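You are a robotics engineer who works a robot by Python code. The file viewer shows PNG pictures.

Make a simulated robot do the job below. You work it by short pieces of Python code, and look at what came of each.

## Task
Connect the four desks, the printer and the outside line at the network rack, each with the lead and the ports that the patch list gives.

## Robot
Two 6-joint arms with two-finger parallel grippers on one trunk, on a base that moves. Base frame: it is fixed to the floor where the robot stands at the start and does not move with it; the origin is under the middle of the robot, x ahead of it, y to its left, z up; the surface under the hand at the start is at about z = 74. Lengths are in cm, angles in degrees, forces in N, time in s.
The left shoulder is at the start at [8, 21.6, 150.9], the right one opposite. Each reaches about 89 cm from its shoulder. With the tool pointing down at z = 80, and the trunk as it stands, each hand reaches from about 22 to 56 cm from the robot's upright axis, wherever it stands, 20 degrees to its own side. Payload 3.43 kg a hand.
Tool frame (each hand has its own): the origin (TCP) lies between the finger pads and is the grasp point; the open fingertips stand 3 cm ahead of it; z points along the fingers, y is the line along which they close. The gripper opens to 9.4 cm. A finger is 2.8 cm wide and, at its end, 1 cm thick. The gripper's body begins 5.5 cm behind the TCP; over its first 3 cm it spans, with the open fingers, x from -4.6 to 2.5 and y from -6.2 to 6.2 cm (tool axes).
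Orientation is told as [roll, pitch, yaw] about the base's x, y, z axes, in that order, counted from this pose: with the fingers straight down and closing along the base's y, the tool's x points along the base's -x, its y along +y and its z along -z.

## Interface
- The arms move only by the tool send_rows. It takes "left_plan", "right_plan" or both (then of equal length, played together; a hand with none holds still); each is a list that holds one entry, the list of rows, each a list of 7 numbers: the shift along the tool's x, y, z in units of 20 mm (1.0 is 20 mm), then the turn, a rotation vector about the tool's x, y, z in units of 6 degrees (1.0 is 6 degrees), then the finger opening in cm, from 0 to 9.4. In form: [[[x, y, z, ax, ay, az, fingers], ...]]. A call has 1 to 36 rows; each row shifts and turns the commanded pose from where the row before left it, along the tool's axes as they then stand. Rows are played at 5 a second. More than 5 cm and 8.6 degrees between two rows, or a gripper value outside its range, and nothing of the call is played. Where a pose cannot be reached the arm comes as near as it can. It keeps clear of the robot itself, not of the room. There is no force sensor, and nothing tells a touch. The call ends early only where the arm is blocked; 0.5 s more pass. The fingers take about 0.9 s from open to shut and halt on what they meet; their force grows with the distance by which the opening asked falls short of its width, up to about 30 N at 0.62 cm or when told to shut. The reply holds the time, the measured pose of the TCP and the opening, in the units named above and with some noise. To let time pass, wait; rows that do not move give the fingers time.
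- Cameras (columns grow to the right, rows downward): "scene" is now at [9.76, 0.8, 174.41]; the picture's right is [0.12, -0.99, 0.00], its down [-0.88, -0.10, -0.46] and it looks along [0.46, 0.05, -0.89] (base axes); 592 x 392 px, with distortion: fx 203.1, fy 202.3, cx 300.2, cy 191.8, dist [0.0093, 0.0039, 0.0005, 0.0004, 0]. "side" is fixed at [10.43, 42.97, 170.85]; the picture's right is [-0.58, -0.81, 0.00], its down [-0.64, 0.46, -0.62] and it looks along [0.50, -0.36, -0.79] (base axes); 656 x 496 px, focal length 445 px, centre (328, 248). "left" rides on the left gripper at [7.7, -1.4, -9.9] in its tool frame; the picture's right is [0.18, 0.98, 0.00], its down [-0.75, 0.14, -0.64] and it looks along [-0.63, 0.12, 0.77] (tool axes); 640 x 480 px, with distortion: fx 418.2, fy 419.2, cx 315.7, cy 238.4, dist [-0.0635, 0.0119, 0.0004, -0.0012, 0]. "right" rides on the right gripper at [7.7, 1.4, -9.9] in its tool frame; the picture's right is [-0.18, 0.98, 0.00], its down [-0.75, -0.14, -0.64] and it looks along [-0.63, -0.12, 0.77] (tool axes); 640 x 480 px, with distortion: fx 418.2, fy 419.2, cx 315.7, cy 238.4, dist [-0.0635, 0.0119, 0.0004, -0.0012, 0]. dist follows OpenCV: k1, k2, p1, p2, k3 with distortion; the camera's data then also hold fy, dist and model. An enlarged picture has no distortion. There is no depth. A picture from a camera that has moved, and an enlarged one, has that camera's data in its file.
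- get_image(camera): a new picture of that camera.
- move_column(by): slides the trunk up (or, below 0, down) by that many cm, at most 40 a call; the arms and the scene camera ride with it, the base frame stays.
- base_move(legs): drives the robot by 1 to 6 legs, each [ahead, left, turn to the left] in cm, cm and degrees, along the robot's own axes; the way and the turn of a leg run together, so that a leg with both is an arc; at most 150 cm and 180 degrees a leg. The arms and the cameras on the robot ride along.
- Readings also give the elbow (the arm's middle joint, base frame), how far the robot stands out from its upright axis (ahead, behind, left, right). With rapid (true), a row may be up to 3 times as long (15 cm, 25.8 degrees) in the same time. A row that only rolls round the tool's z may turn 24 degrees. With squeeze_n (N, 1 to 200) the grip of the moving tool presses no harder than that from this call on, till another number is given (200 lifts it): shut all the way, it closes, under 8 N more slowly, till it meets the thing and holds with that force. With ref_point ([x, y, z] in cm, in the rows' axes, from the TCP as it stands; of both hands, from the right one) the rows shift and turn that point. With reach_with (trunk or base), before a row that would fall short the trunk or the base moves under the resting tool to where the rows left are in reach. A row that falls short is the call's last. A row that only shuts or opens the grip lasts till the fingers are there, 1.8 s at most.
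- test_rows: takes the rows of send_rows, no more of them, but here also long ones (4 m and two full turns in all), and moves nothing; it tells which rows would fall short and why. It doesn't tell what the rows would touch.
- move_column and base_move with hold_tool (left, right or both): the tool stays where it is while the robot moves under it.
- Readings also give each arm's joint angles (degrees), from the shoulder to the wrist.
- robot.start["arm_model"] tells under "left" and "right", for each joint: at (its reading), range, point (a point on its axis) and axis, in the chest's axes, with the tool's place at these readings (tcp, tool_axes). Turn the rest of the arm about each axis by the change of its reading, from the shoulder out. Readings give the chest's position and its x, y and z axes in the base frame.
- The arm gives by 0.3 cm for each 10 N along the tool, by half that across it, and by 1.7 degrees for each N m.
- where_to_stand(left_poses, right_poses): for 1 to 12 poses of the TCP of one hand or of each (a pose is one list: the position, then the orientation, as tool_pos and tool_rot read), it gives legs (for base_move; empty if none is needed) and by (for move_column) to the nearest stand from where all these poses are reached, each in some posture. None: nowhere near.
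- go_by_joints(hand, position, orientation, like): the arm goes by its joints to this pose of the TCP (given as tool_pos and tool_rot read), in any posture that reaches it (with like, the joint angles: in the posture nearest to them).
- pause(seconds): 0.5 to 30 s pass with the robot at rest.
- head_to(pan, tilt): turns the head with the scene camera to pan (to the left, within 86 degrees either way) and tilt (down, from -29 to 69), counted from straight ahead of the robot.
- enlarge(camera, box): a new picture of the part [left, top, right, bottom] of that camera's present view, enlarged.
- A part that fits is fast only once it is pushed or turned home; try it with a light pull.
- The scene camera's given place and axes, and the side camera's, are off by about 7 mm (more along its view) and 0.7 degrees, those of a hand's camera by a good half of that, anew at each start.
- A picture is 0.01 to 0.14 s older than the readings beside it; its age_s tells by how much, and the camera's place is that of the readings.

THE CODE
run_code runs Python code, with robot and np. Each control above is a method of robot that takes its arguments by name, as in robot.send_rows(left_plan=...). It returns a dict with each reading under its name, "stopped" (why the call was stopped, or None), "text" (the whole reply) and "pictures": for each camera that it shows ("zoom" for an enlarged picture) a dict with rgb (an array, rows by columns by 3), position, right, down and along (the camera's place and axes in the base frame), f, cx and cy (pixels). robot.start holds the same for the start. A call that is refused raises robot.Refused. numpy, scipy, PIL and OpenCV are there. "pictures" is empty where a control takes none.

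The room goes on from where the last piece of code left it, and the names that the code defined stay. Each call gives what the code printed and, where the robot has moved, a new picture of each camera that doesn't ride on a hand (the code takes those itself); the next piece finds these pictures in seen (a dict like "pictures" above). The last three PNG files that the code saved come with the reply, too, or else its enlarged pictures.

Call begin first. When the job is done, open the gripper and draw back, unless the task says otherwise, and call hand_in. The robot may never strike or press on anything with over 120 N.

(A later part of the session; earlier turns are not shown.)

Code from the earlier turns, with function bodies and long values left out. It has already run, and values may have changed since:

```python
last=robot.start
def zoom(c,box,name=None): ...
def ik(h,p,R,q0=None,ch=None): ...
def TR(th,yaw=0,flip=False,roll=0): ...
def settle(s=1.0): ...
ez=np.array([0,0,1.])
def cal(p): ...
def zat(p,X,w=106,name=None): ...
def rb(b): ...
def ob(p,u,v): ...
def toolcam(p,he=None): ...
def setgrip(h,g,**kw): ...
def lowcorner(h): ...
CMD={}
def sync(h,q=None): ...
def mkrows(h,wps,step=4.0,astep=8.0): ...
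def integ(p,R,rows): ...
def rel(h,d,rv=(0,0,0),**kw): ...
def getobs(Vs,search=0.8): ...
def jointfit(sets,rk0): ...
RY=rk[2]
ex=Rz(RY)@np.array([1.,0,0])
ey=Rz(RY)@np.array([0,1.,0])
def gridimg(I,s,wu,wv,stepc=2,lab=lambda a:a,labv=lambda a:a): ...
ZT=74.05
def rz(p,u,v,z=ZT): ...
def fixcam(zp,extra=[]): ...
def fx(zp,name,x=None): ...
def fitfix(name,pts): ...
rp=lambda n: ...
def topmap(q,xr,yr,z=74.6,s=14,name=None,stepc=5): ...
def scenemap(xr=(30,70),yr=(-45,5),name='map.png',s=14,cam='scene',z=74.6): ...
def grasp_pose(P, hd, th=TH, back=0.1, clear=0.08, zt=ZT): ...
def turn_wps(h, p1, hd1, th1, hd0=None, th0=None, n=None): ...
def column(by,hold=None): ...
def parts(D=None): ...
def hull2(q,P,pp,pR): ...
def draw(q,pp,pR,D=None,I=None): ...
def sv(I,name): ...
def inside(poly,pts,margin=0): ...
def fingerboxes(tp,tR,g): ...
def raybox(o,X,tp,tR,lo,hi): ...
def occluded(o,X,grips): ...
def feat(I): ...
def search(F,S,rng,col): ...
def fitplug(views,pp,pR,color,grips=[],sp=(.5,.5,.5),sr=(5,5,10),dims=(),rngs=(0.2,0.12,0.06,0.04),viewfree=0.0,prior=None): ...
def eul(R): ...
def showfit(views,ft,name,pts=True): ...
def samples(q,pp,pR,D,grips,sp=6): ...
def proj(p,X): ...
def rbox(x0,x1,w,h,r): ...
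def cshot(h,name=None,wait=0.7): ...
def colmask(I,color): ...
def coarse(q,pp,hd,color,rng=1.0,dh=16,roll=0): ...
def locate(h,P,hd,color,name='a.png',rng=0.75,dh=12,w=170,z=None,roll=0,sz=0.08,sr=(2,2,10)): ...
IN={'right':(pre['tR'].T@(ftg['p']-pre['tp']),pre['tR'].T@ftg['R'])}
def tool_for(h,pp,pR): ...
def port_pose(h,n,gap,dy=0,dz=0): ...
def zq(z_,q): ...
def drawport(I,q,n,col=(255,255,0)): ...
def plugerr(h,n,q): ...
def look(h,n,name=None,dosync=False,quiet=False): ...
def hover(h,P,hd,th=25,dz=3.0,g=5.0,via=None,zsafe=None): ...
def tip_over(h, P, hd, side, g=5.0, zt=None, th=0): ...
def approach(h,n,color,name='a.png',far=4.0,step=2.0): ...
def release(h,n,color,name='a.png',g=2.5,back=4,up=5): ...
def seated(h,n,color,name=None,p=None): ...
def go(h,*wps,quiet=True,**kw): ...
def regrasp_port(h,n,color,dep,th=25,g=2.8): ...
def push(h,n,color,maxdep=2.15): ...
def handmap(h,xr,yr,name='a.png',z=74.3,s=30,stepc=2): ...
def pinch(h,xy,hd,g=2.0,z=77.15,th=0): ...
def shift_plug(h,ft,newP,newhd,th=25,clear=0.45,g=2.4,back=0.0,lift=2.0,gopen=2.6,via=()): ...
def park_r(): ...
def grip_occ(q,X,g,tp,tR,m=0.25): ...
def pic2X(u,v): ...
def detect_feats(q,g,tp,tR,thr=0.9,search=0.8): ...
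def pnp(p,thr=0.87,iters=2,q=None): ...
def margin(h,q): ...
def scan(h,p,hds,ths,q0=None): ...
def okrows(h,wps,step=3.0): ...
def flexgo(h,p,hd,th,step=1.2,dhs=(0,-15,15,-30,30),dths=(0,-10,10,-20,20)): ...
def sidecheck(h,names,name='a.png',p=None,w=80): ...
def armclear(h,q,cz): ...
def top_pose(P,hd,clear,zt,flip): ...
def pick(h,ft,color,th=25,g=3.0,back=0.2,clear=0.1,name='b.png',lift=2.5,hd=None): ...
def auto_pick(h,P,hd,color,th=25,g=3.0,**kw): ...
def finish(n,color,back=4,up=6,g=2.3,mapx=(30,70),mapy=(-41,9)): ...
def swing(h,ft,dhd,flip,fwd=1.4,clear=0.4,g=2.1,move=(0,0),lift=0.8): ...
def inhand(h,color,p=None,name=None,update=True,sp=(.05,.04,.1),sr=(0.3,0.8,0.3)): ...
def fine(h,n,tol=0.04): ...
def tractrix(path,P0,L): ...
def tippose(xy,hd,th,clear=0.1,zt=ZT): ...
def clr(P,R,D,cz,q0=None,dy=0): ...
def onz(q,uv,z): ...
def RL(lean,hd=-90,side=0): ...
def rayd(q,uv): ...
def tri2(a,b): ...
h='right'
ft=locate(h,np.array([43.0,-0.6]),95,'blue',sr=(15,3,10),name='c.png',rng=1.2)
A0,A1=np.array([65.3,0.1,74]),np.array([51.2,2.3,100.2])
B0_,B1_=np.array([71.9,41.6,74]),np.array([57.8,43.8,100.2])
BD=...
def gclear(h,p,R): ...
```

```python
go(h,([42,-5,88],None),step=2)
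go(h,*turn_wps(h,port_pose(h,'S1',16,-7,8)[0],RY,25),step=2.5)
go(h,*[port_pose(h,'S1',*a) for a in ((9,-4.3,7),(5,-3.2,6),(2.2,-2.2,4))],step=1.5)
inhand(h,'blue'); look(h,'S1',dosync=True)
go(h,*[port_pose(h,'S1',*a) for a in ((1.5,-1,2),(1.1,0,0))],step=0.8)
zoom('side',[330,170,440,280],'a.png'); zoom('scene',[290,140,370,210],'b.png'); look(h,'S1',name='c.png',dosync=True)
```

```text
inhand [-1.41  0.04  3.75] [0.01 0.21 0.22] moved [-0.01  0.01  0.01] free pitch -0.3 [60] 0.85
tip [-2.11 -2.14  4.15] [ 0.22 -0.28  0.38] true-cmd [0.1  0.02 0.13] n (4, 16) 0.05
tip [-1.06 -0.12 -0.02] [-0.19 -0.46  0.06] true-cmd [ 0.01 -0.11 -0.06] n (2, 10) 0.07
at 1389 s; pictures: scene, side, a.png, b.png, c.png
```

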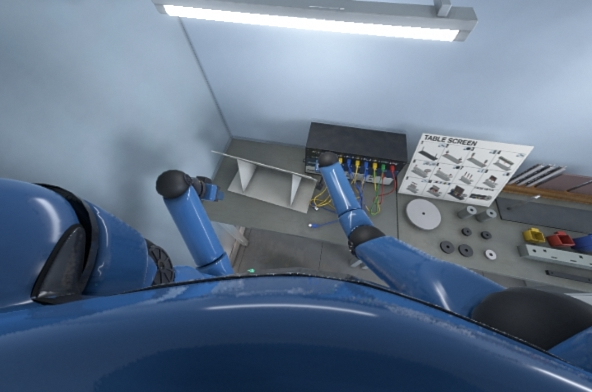

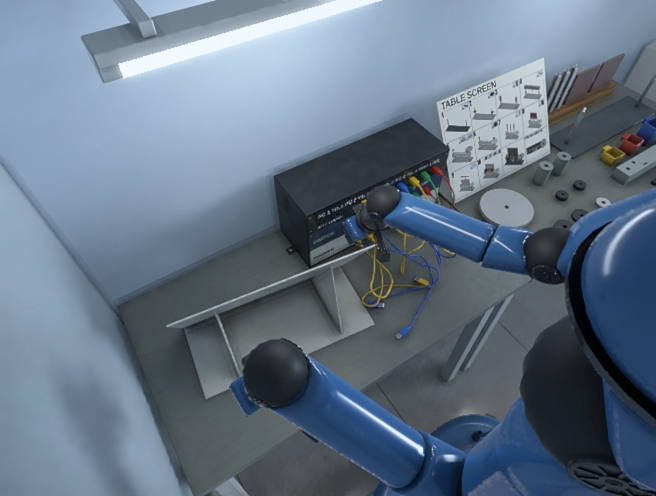

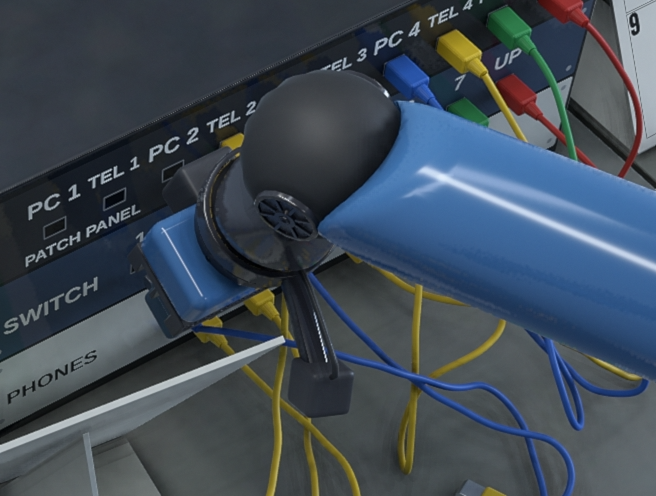

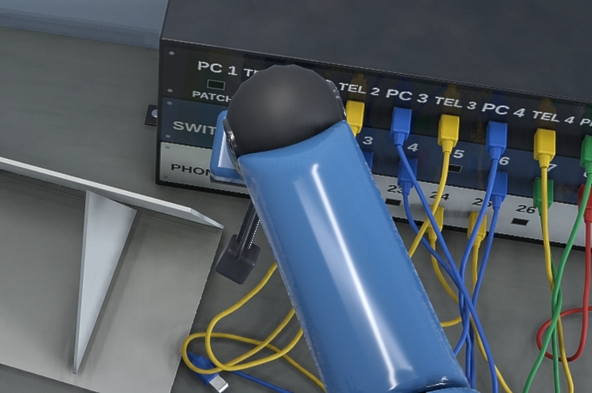

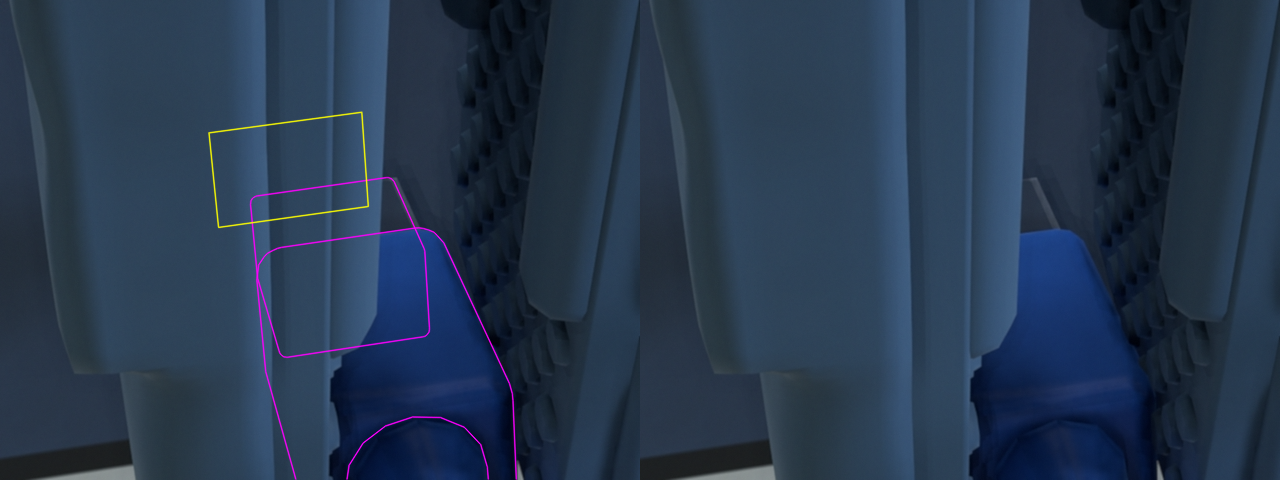

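```python
go(h,port_pose(h,'S1',0.6),test=False); look(h,'S1',dosync='p')
go(h,port_pose(h,'S1',0.3),test=False); look(h,'S1','c.png'); e=fine(h,'S1')
if max(abs(e[0][1]),abs(e[0][2]))<0.08:
    ok=push(h,'S1','blue'); print(ok); cshot(h,'b.png'); zoom('scene',[290,140,370,210],'a.png')
```

```text
tip [-0.62 -0.02  0.05] [0.11 0.47 0.01] true-cmd [ 0.   -0.02  0.09] n (1, 11) 0.06
tip [-0.36  0.04 -0.06] [0.13 0.44 0.03] true-cmd [-0.04  0.03 -0.03] n (1, 11) 0.07
fine [-0.36  0.04 -0.05]
tip [ 0.32 -0.01  0.02] [0.15 0.56 0.09] true-cmd [-0.21 -0.01  0.06] n (1, 12) 0.07
 cmd 1.2 tip [ 0.75 -0.01  0.02]
 cmd 1.5 tip [1.1  0.01 0.02]
 cmd 1.75 tip [1.19 0.02 0.02]
 cmd 1.9 tip [1.2  0.02 0.01]
 pull test tip [1.2  0.01 0.02] deflection 0.26
inhand [-1.41  0.04  3.74] [ 0.05 -0.05  0.04] moved [-0.    0.01  0.01] free pitch -0.3 [60] 0.78
True
at 1406 s; pictures: scene, side, c.png, b.png, a.png
```

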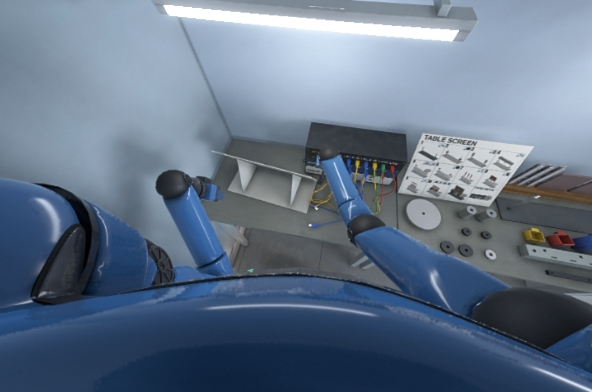

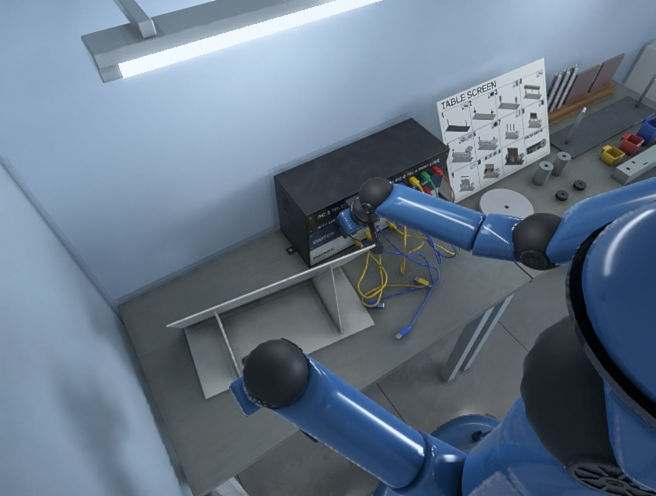

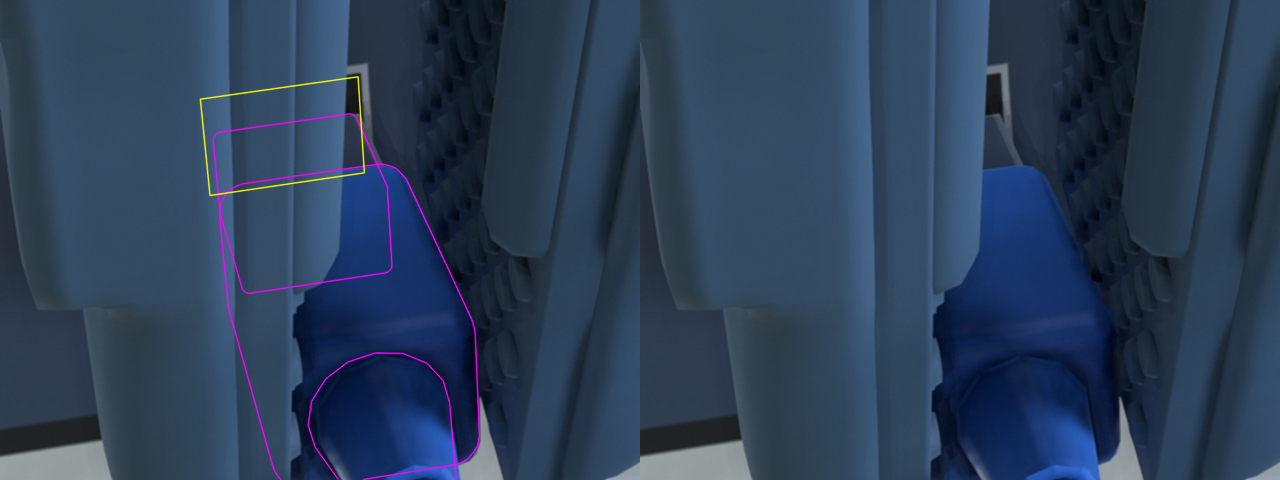

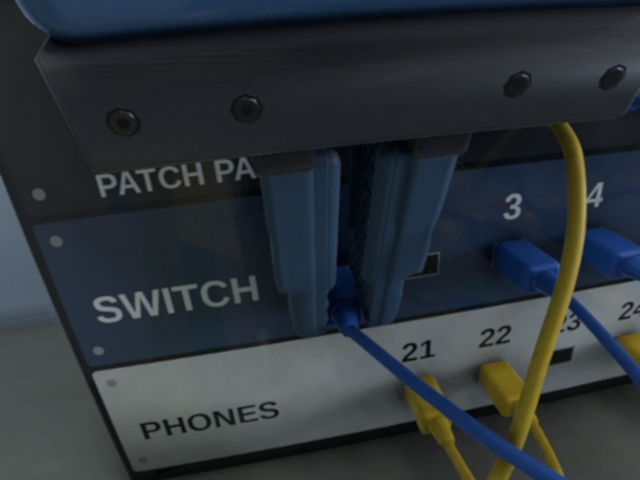

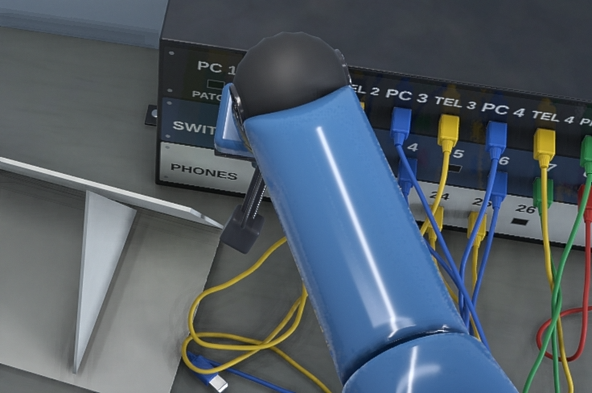

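```python
setgrip(h,2.3); tp,tR=CMD[h]
wps=[(tp-ex*0.7+ez*0.7,tR),(tp-ex*2.0+ez*2.8,tR),(tp-ex*3.5+ez*6-ey*1.0,tR)]
for p,R in wps: print(gclear(h,p,R))
go(h,*wps,step=1.0); setgrip(h,4.0); seated(h,'S1','blue','a.png')
go(h,(tp-ex*6+ez*11-ey*3.5,tR),([52,-12,100],tR),step=2.5)
go(h,*turn_wps(h,[42,-32,98],30,20))
scenemap((30,70),(-30,20),name='b.png',s=16); zoom('side',[330,190,490,350],'c.png')
```

```text
{'rail': 3.8, 'body': 4.0, 'cam': 1.2, 'strut': 2.3, 'fing': 4.8, 'wrist': 2.3}
{'rail': 3.7, 'body': 3.8, 'cam': 1.3, 'strut': 2.4, 'fing': 4.7, 'wrist': 2.2}
{'rail': 4.0, 'body': 4.1, 'cam': 2.5, 'strut': 3.5, 'fing': 5.2, 'wrist': 2.7}
seated S1 [0.1  0.03 0.01] [ 1.39 -0.23  0.77] [101]
at 1413 s; pictures: scene, side, a.png, b.png, c.png
```

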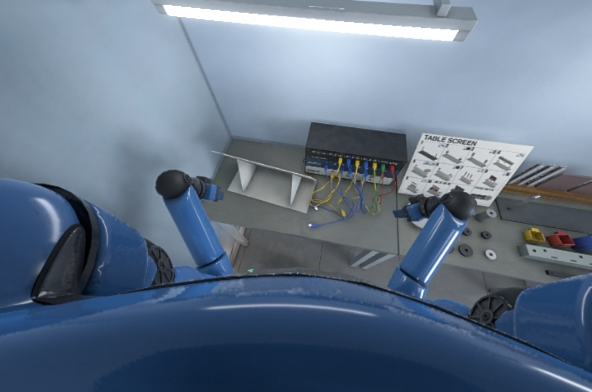

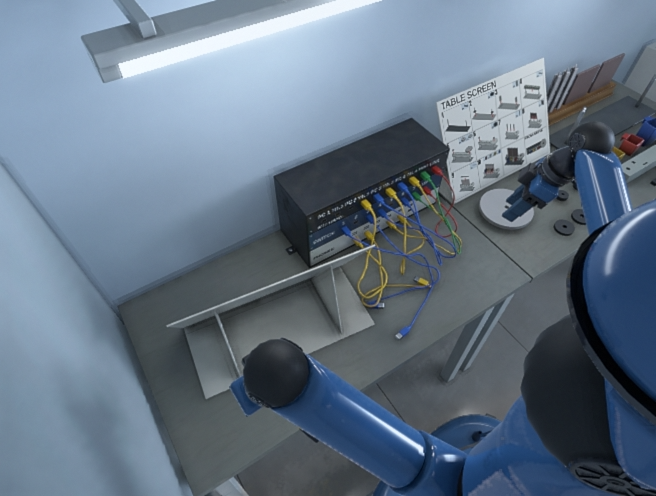

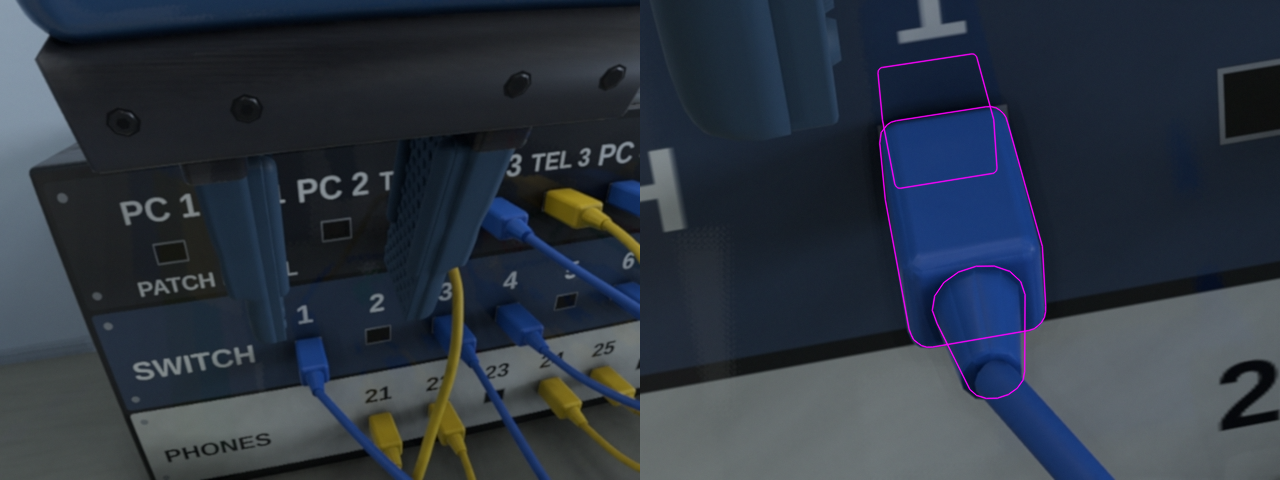

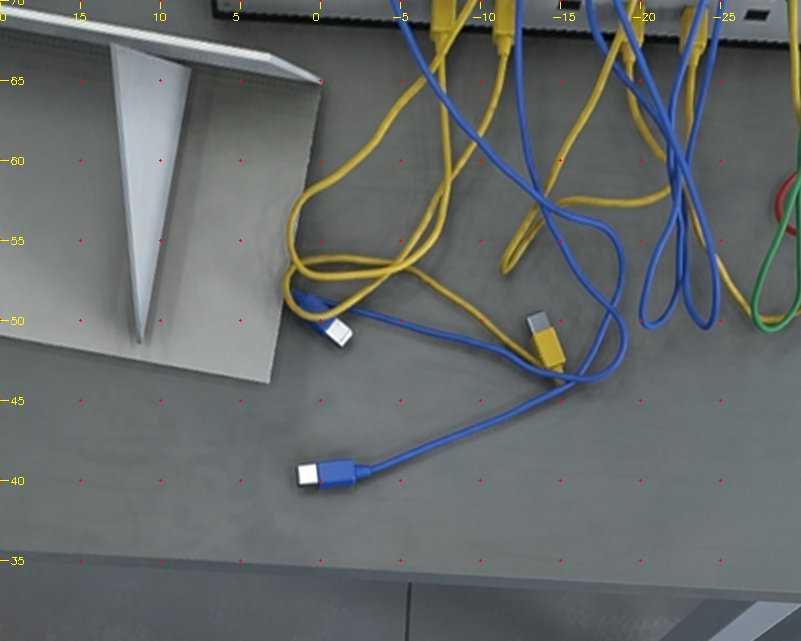

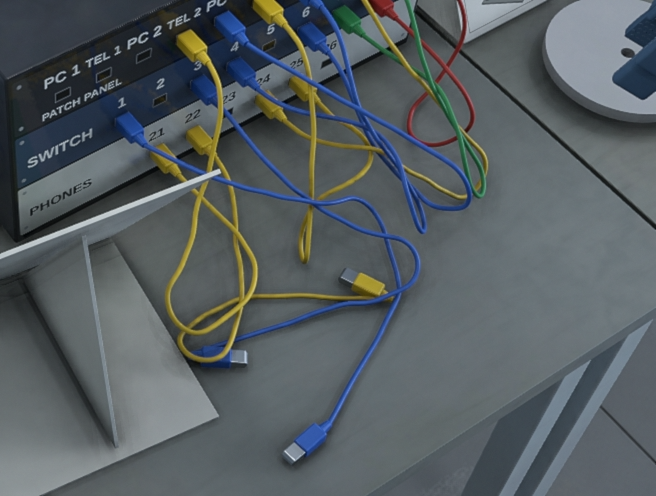

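```python
go(h,*turn_wps(h,[40,-12,90],90,25))
ft,ok=auto_pick(h,np.array([40.3,0.1]),93,'blue')
if ok:
    go(h,*turn_wps(h,[38,-14,82],70,25),step=1.8)
    go(h,*turn_wps(h,[37,-30,84],10,25),step=1.8)
    go(h,([38,-30,94],None),step=1.5)
    zoom('side',[330,190,510,350],'a.png'); scenemap((30,70),(-35,15),name='b.png',s=16)
```

```text
plug [40.2   0.33 74.55] [-0.95  0.61 95.11] [98] 1.0
pre-grasp [-1.24 -0.04  3.79] [-0.43 -0.22  0.29] ahead of corner 0.19 below 0.78 [132] 1.0
width 1.26 1.26
inhand [-1.26  0.04  3.77] [-0.05 -0.39  0.11] moved [0.01 0.01 0.03] free pitch -0.3 [39] 0.87
right: [37.84, -29.58, 94.29] [-0.1, -24.8, 10.5] g=1.26 j=[24.1, -18.6, 0.0, 127.5, 13.7, -88.3, -32.4] err [-0.16  0.42  0.29] 0.5
at 1430 s; pictures: scene, side, c.png, a.png, b.png
```

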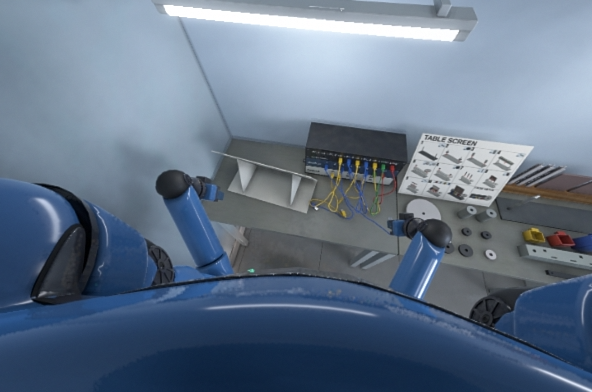

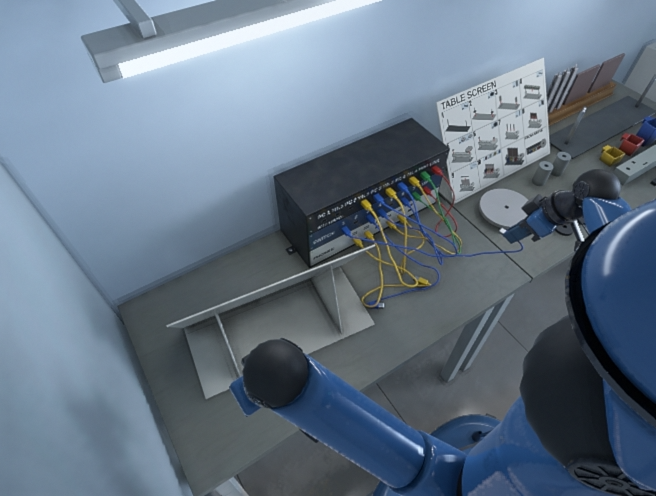

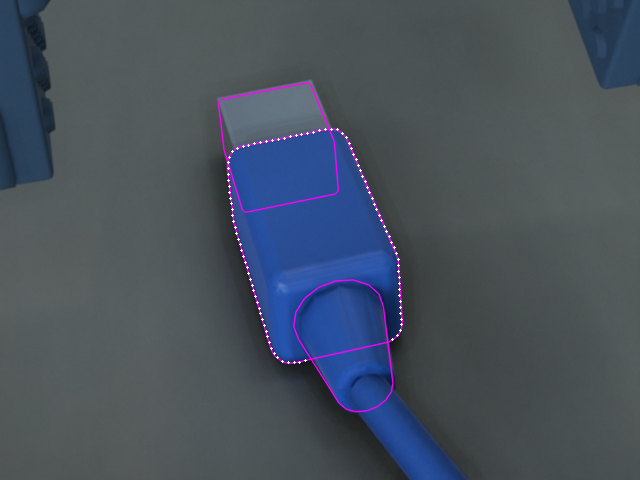

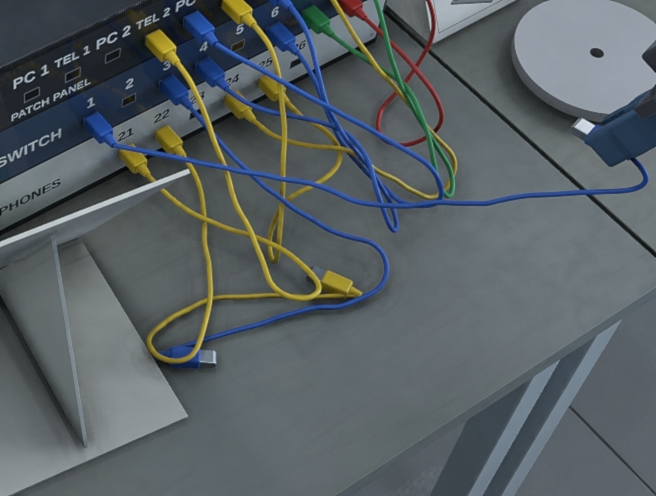

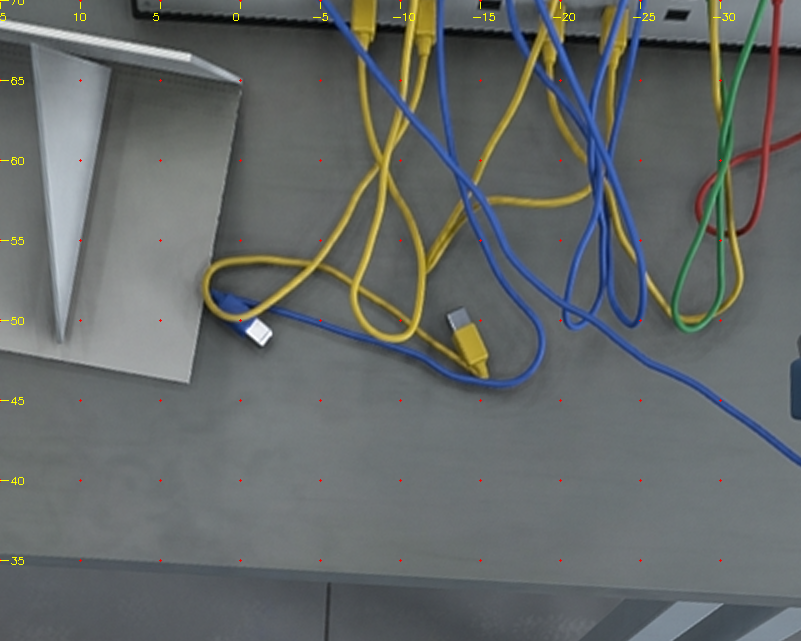

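```python
for gap,dy,dz in ((16,-5,8),(9,-2.5,4),(5,-1,1.5),(4,0,0),(1.3,0,0),(-1.9,0,0)):
    p,R=port_pose(h,'PC2',gap,dy,dz); print(gap,dy,dz,np.round(p,1),gclear(h,p,R))
go(h,*turn_wps(h,[42,-18,102],RY,28),step=2)
go(h,*[port_pose(h,'PC2',*a) for a in ((16,-5,8),(9,-2.5,4),(5,-1,1.5))],step=2)
approach(h,'PC2','blue',name='b.png',far=3.0); e=fine(h,'PC2')
zoom('side',[330,170,490,330],'a.png')
```

```text
16 -5 8 [ 48.2  -9.5 101.4] {'rail': 9.1, 'body': 10.5, 'cam': 16.6, 'strut': 16.3, 'fing': 8.7, 'wrist': 15.0}
9 -2.5 4 [55.3 -7.4 97.4] {'rail': 3.3, 'body': 4.5, 'cam': 8.6, 'strut': 9.2, 'fing': 6.0, 'wrist': 8.1}
5 -1 1.5 [59.4 -6.1 94.9] {'rail': 3.3, 'body': 3.9, 'cam': 4.8, 'strut': 5.9, 'fing': 5.5, 'wrist': 4.3}
4 0 0 [60.5 -5.2 93.4] {'rail': 3.1, 'body': 3.4, 'cam': 3.6, 'strut': 4.5, 'fing': 4.8, 'wrist': 2.8}
1.3 0 0 [63.2 -5.3 93.4] {'rail': 5.4, 'body': 5.7, 'cam': 3.4, 'strut': 4.5, 'fing': 6.8, 'wrist': 4.4}
-1.9 0 0 [66.4 -5.5 93.4] {'rail': 8.2, 'body': 8.4, 'cam': 3.4, 'strut': 5.4, 'fing': 9.4, 'wrist': 7.0}
right: [41.75, -17.55, 102.19] [0.3, -27.5, -2.8] g=1.26 j=[-10.4, -11.9, 0.0, 136.3, -5.9, -97.5, 11.1] err [-0.25  0.45  0.19] 0.8
right: [59.11, -5.48, 95.01] [0.0, -24.4, -2.8] g=1.26 j=[-21.2, 16.9, 0.0, 90.0, -9.9, -84.5, 23.2] err [-0.31  0.63  0.11] 0.6
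right: [62.85, -4.73, 93.39] [0.0, -24.4, -2.8] g=1.26 j=[-20.5, 22.8, 0.0, 78.4, -9.8, -78.8, 23.5] err [-0.33  0.6  -0.01] 0.6
inhand [-1.27  0.02  3.75] [-0.02 -0.62  0.17] moved [-0.   -0.01  0.02] free pitch -0.4 [22] 0.95
tip [-1.67  0.6   0.08] [-0.15 -0.01  0.61] true-cmd [-0.32  0.61  0.07] n (3, 21) 0.06
tip [-0.66  0.08 -0.03] [0.36 0.11 0.11] true-cmd [-0.06  0.06 -0.02] n (3, 20) 0.05
tip [-0.34  0.04  0.03] [0.35 0.12 0.11] true-cmd [-0.03  0.02  0.04] n (3, 21) 0.06
fine [-0.3  -0.   -0.01]
at 1443 s; pictures: scene, side, b.png, a.png
```

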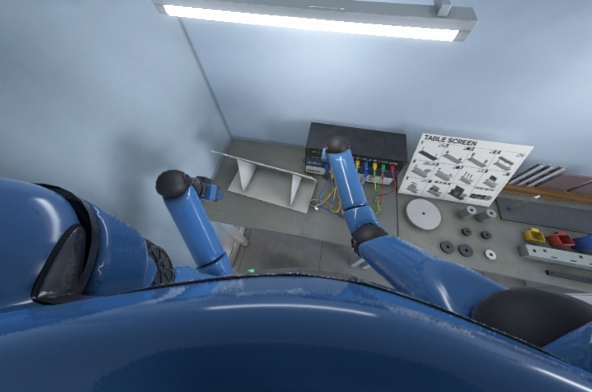

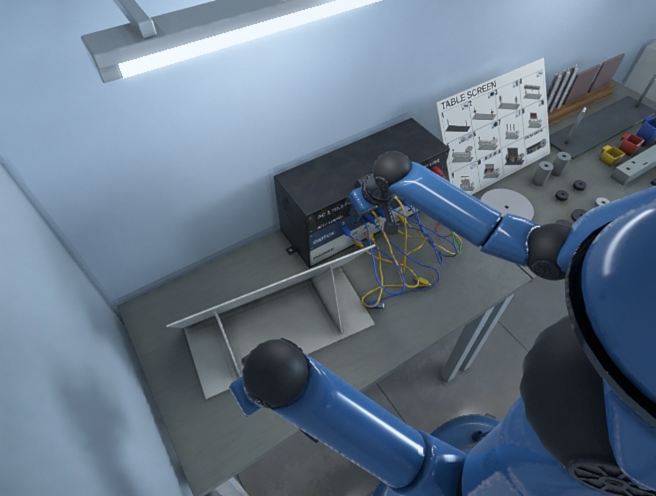

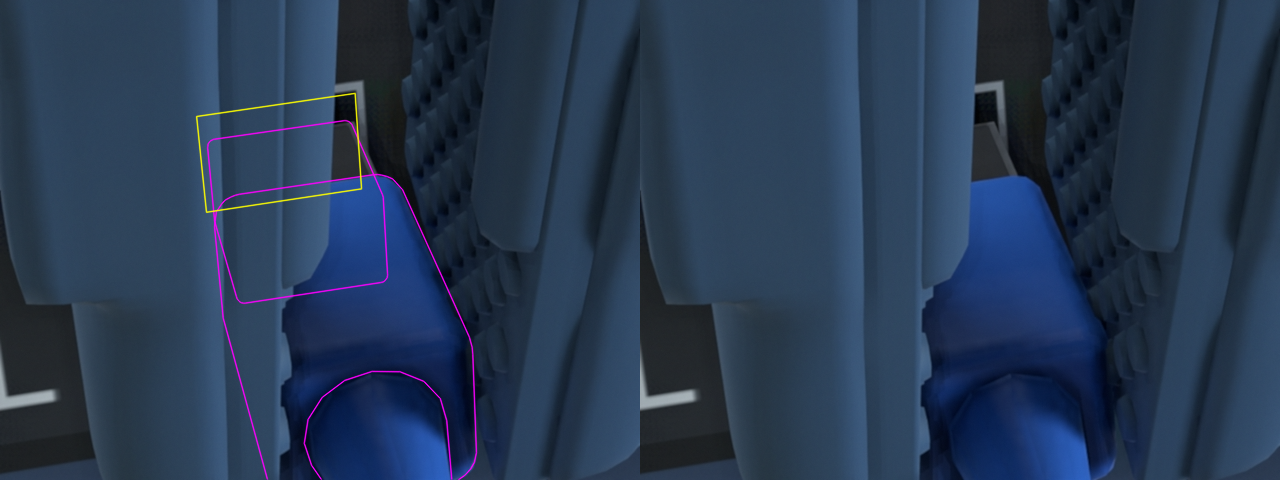

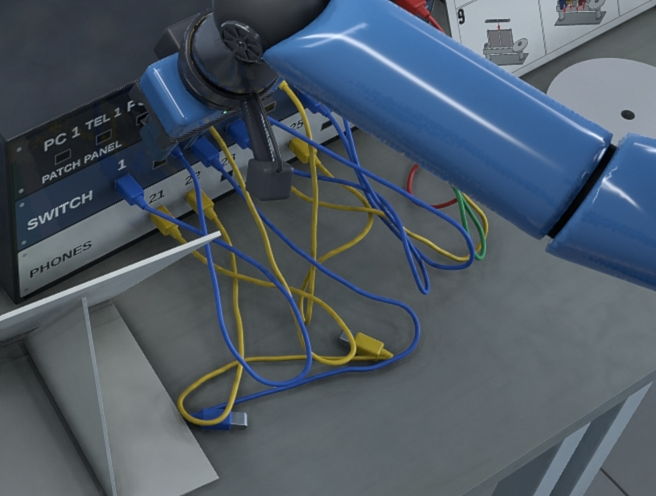

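```python
ok=push(h,'PC2','blue'); print(ok)
if ok:
    release(h,'PC2','blue',back=4,up=6,g=2.3)
    go(h,([57,-10,102],None),([48,-20,102],None),([42,-44,100],TR(15,0))); settle(0.5); sync(h)
    scenemap((30,70),(-35,15),name='b.png',s=16); zoom('side',[330,190,490,330],'c.png')
```

```text
tip [ 0.29 -0.01  0.07] [0.41 0.24 0.23] true-cmd [-0.25 -0.03  0.08] n (3, 21) 0.07
 cmd 1.2 tip [0.71 0.   0.07]
 cmd 1.5 tip [1.06 0.03 0.06]
 cmd 1.75 tip [1.15 0.03 0.06]
 cmd 1.9 tip [1.16 0.03 0.05]
 pull test tip [1.16 0.03 0.06] deflection 0.24
inhand [-1.26  0.04  3.72] [-0.09 -1.51  0.07] moved [-0.02  0.01  0.02] free pitch -1.0 [61] 0.79
True
seated PC2 [0.06 0.02 0.03] [ 2.41 -0.64  0.49] [100]
at 1462 s; pictures: scene, side, a.png, b.png, c.png
```

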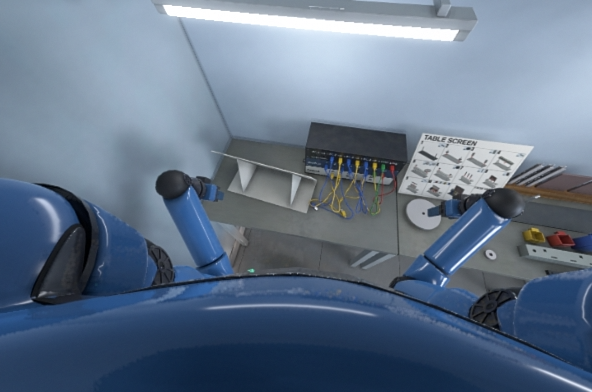

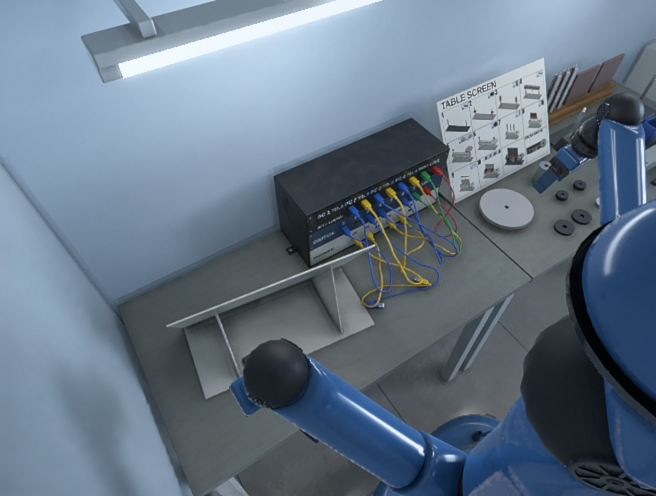

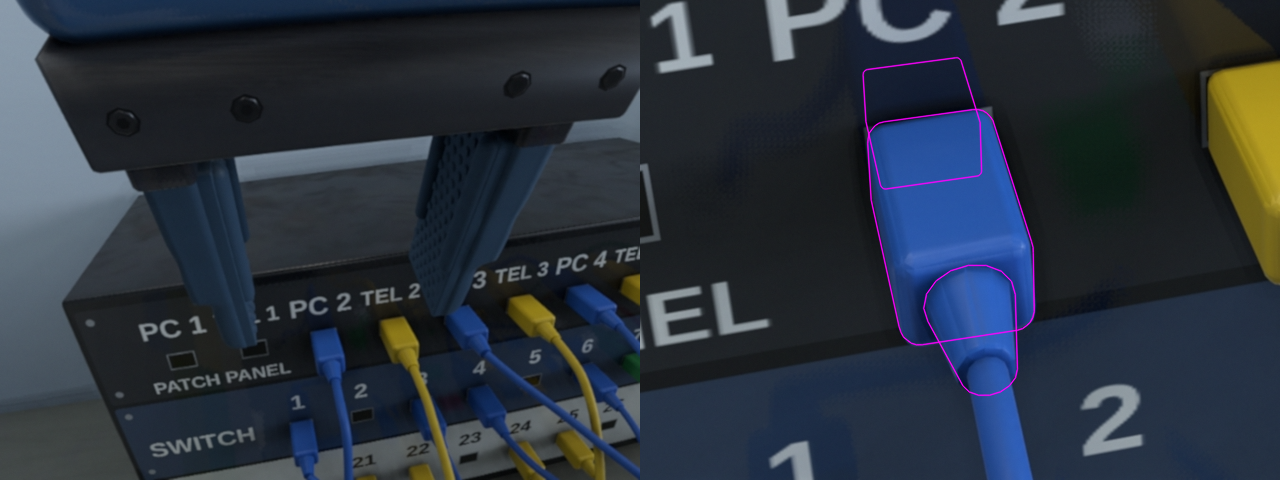

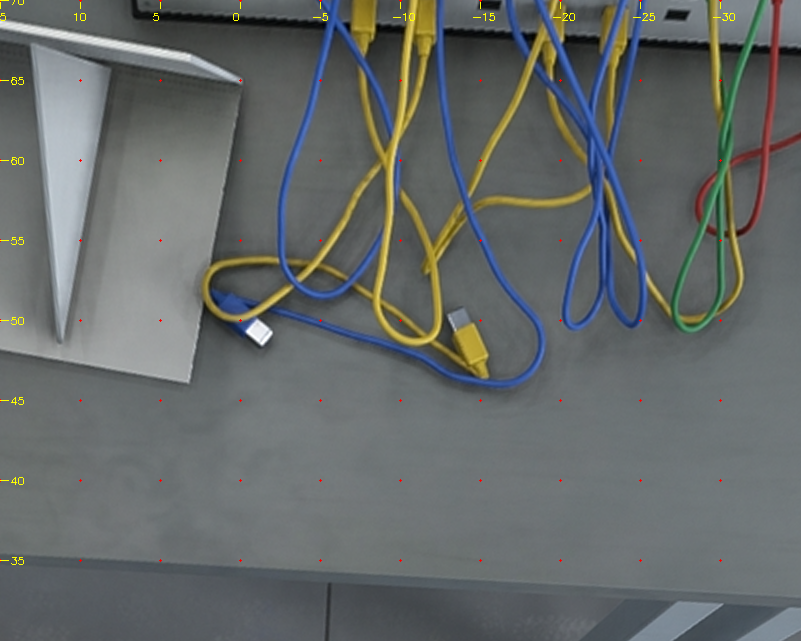

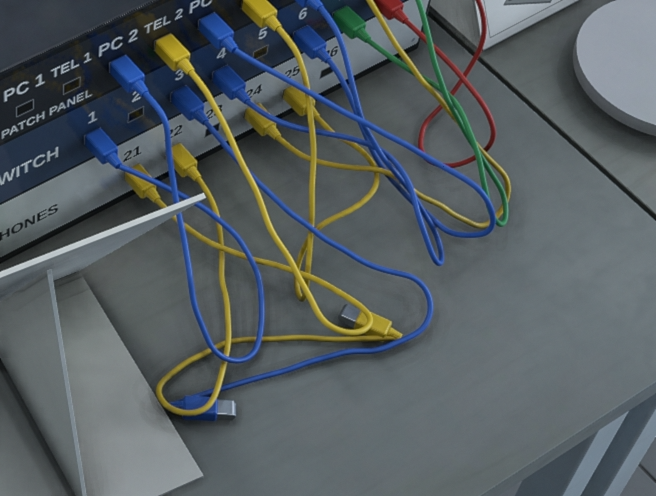

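```python
P=np.array([49.4,-14.0])
go(h,*turn_wps(h,[45,-17,92],22,15),g=6); go(h,([45.5,-16,84.5],TR(12,22)),step=2)
cshot(h,'a.png')
f0=locate(h,P,22,'yellow',sr=(15,3,10),name='b.png',rng=1.0)
f1=locate(h,P,22,'yellow',sr=(15,3,10),name='c.png',rng=1.0,z=ZT+0.7,roll=90)
```

```text
plug [ 49.17 -13.75  74.65] [ 0.06  0.52 24.49] [79] 0.96
plug [ 49.22 -13.71  74.75] [103.34 -19.12  27.51] [70] 0.79
at 1467 s; pictures: scene, side, a.png, b.png, c.png
```

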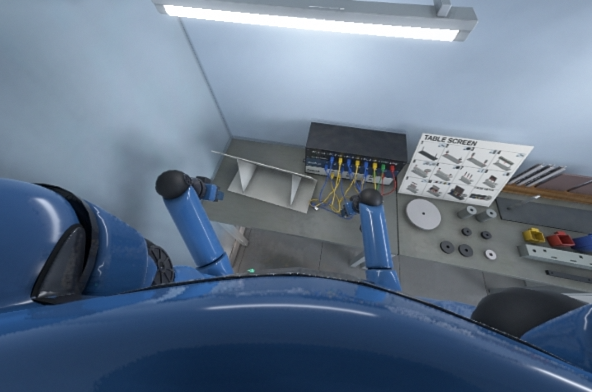

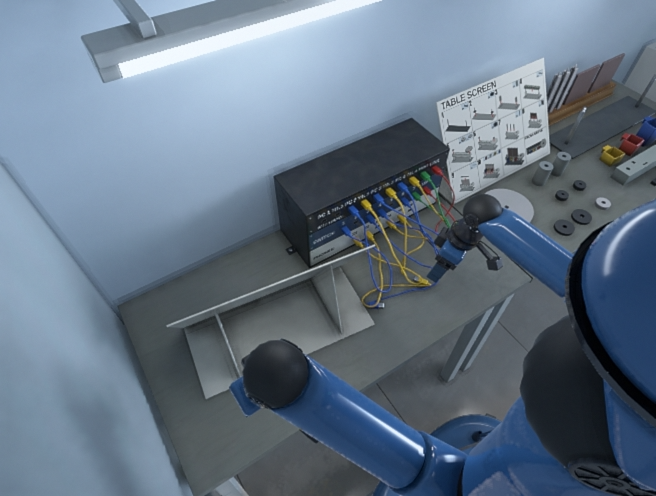

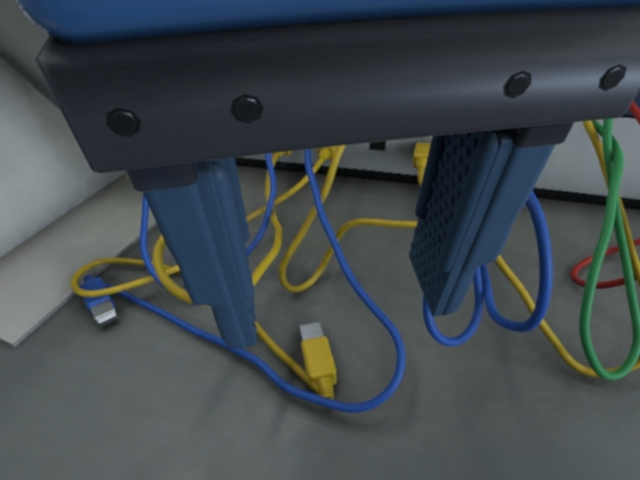

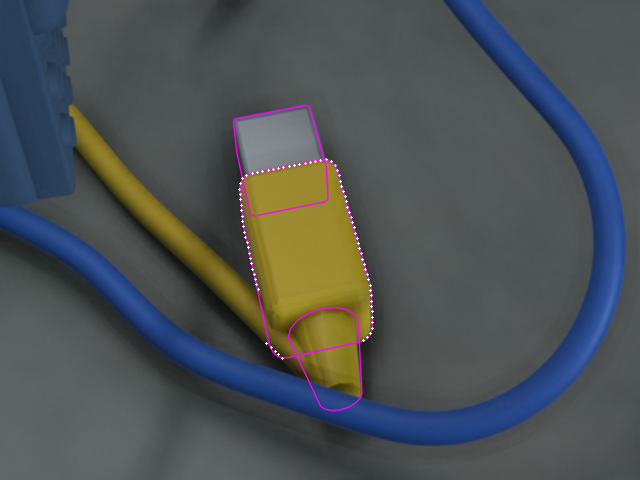

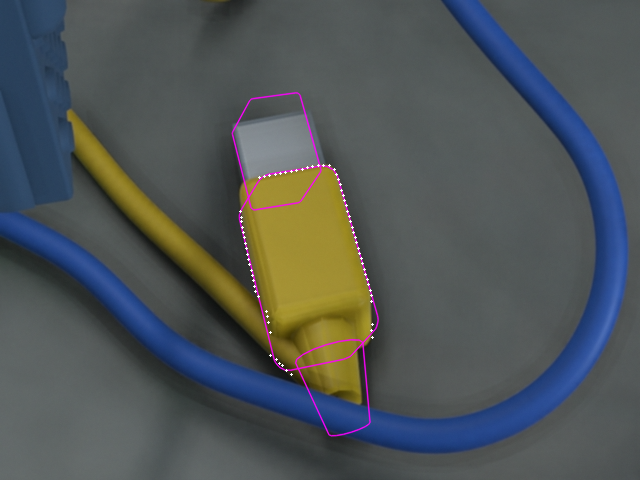

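```python
def ipfor(th,clear,back=0.25):
    p,R=grasp_pose(np.array([0,0.]),0,th,zt=0,back=back,clear=clear); return R.T@(np.array([0,0,0.6])-p),R.T
sv_IN=IN[h]
for th in (5,8):
    IN[h]=ipfor(th,0.3)
    for n in ('TEL1','PC1'):
        for gap,dy,dz in ((8,-6,4),(3,-3,2),(1.3,0,0),(-1.9,0,0)):
            p,R=port_pose(h,n,gap,dy,dz); out=[]
            for cz,D in ((141.5,0),(137,0),(141.5,6)):
                q,e=ik(h,p,R,q0=[-20,25,0,70,-5,-90,20],ch=(np.array([D,0,cz]),np.eye(3))); out.append((int(q[3]),int(q[5]),round(e,1)))
            print(th,n,gap,np.round(p,1),out,min(gclear(h,p,R).items(),key=lambda t:t[1]))
IN[h]=sv_IN
```

```text
5 TEL1 8 [57.2 -7.2 97.3] [(85, -105, 0.0), (90, -112, 0.0), (98, -110, 0.0)] ('rail', 4.9)
5 TEL1 3 [62.3 -4.4 95.3] [(66, -95, 0.0), (72, -103, 0.0), (82, -102, 0.0)] ('cam', 4.6)
5 TEL1 1.3 [64.2 -1.5 93.3] [(52, -87, 0.0), (60, -95, 0.0), (72, -96, 0.0)] ('cam', 2.4)
5 TEL1 -1.9 [67.4 -1.7 93.3] [(35, -79, 0.0), (47, -89, 0.0), (62, -92, 0.0)] ('cam', 5.1)
5 PC1 8 [57.4 -3.4 97.3] [(81, -104, 0.0), (86, -111, 0.0), (95, -109, 0.0)] ('fing', 2.5)
5 PC1 3 [62.6 -0.6 95.3] [(60, -93, 0.0), (67, -101, 0.0), (78, -100, 0.0)] ('cam', 3.7)
5 PC1 1.3 [64.4  2.2 93.3] [(44, -84, 0.0), (53, -92, 0.0), (66, -94, 0.0)] ('cam', 2.2)
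5 PC1 -1.9 [67.6  2.1 93.3] [(12, -68, 0.0), (37, -85, 0.0), (56, -89, 0.0)] ('cam', 4.8)
8 TEL1 8 [57.  -7.1 97.4] [(88, -103, 0.0), (93, -110, 0.0), (101, -108, 0.0)] ('rail', 4.6)
8 TEL1 3 [62.2 -4.4 95.4] [(69, -94, 0.0), (75, -101, 0.0), (85, -100, 0.0)] ('cam', 4.2)
8 TEL1 1.3 [64.1 -1.5 93.4] [(56, -86, 0.0), (64, -94, 0.0), (75, -94, 0.0)] ('cam', 1.6)
8 TEL1 -1.9 [67.3 -1.7 93.4] [(42, -80, 0.0), (52, -89, 0.0), (66, -91, 0.0)] ('cam', 4.3)
8 PC1 8 [57.2 -3.4 97.4] [(84, -102, 0.0), (89, -109, 0.0), (97, -107, 0.0)] ('fing', 2.5)
8 PC1 3 [62.4 -0.6 95.4] [(64, -92, 0.0), (71, -99, 0.0), (81, -99, 0.0)] ('cam', 3.2)
8 PC1 1.3 [64.3  2.3 93.4] [(49, -83, 0.0), (58, -92, 0.0), (69, -92, 0.0)] ('cam', 1.4)
8 PC1 -1.9 [67.5  2.1 93.4] [(31, -75, 0.0), (44, -85, 0.0), (60, -88, 0.0)] ('cam', 4.0)
at 1467 s; pictures: none, as the robot has not moved
```

```python
go(h,([46,-15.5,88.5],TR(6,24)),g=2.2); column(-3.5)
p,R=grasp_pose(f0['p'],24.5,6); go(h,(p+[0,0,4],R),g=4,step=2)
ft=locate(h,f0['p'][:2],24.5,'yellow',sr=(15,3,10),name='c.png')
if ft['inl']>0.88: pick(h,ft,'yellow',th=6,g=2.0,back=0.2,clear=0.45,lift=0.5)
cshot(h,'a.png')
```

```text
[0.12, -0.09, 137.85]
left: [37.86, 36.03, 98.54] [0.3, -20.2, -0.1] g=3.03 j=[32.2, -7.0, 0.0, 134.1, 11.1, -109.4, -27.1]
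right: [46.03, -15.6, 85.2] [0.1, -6.1, 23.7] g=2.19 j=[-8.2, 1.2, 0.0, 102.3, 1.6, -97.7, -15.0]
plug [ 49.44 -13.87  74.7 ] [ 0.01 -0.02 25.24] [85] 0.96
pre-grasp [-1.73 -0.11  3.15] [-1.28  0.41  2.14] ahead of corner 0.34 below 0.12 [86] 0.9
width 1.27 1.27
inhand [-1.71  0.04  3.2 ] [ -0.11 -22.1    0.17] moved [-0.01  0.01 -0.05] free pitch -3.3 [63] 0.87
at 1478 s; pictures: scene, side, c.png, b.png, a.png
```

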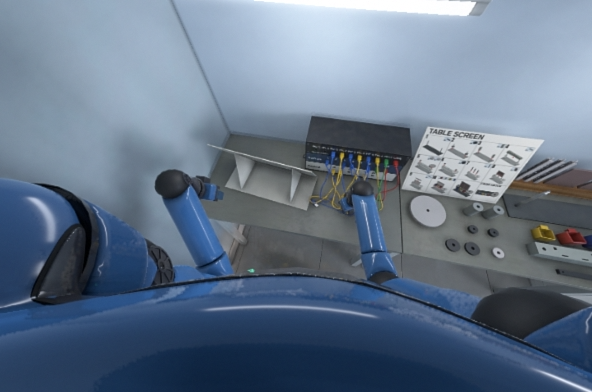

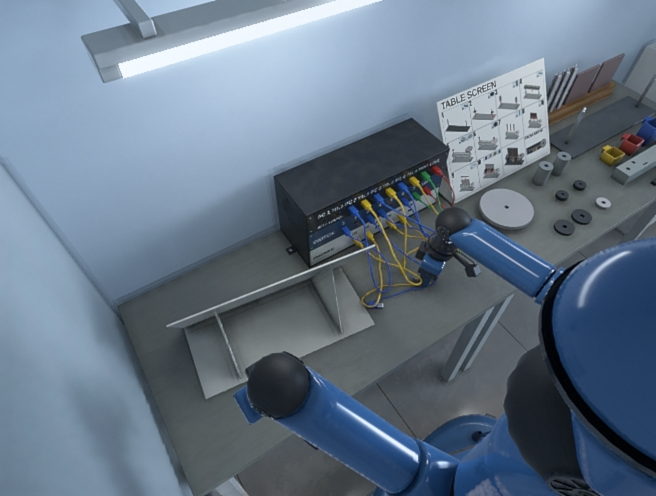

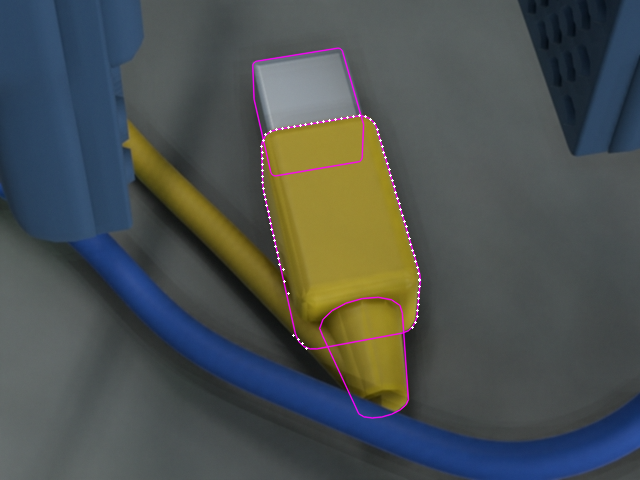

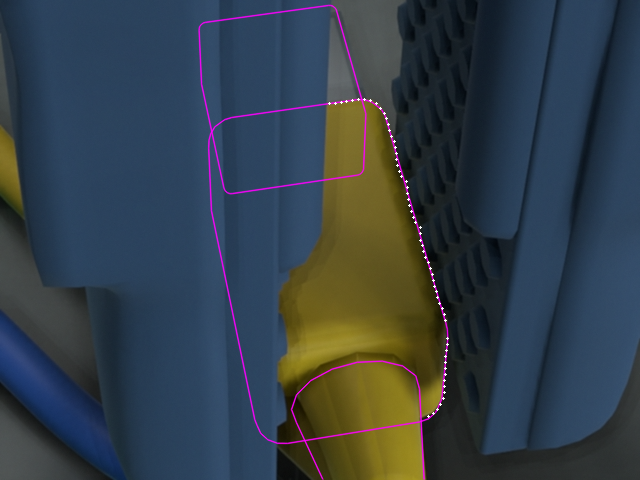

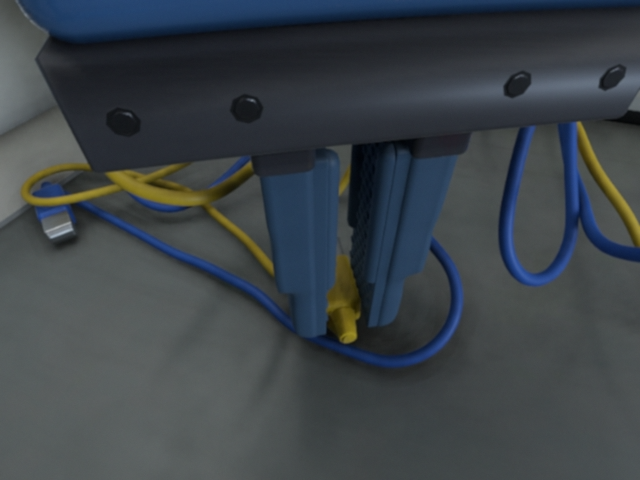

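```python
tp,tR=CMD[h]
go(h,(tp+[0.6,0.3,1.5],None),(tp+[0.3,0,4.5],None),step=1.0)
go(h,*turn_wps(h,[38,-13,82],30,6),step=1.3)
go(h,*turn_wps(h,[36.5,-1,83],30,6),step=1.3)
inhand(h,'yellow',name='b.png'); zoom('side',[330,190,490,350],'a.png'); cshot(h,'c.png')
```

```text
inhand [-1.73  0.04  3.23] [  0.04 -21.82   0.04] moved [ 0.02  0.01 -0.03] free pitch 1.5 [63] 0.84
at 1485 s; pictures: scene, side, b.png, a.png, c.png
```

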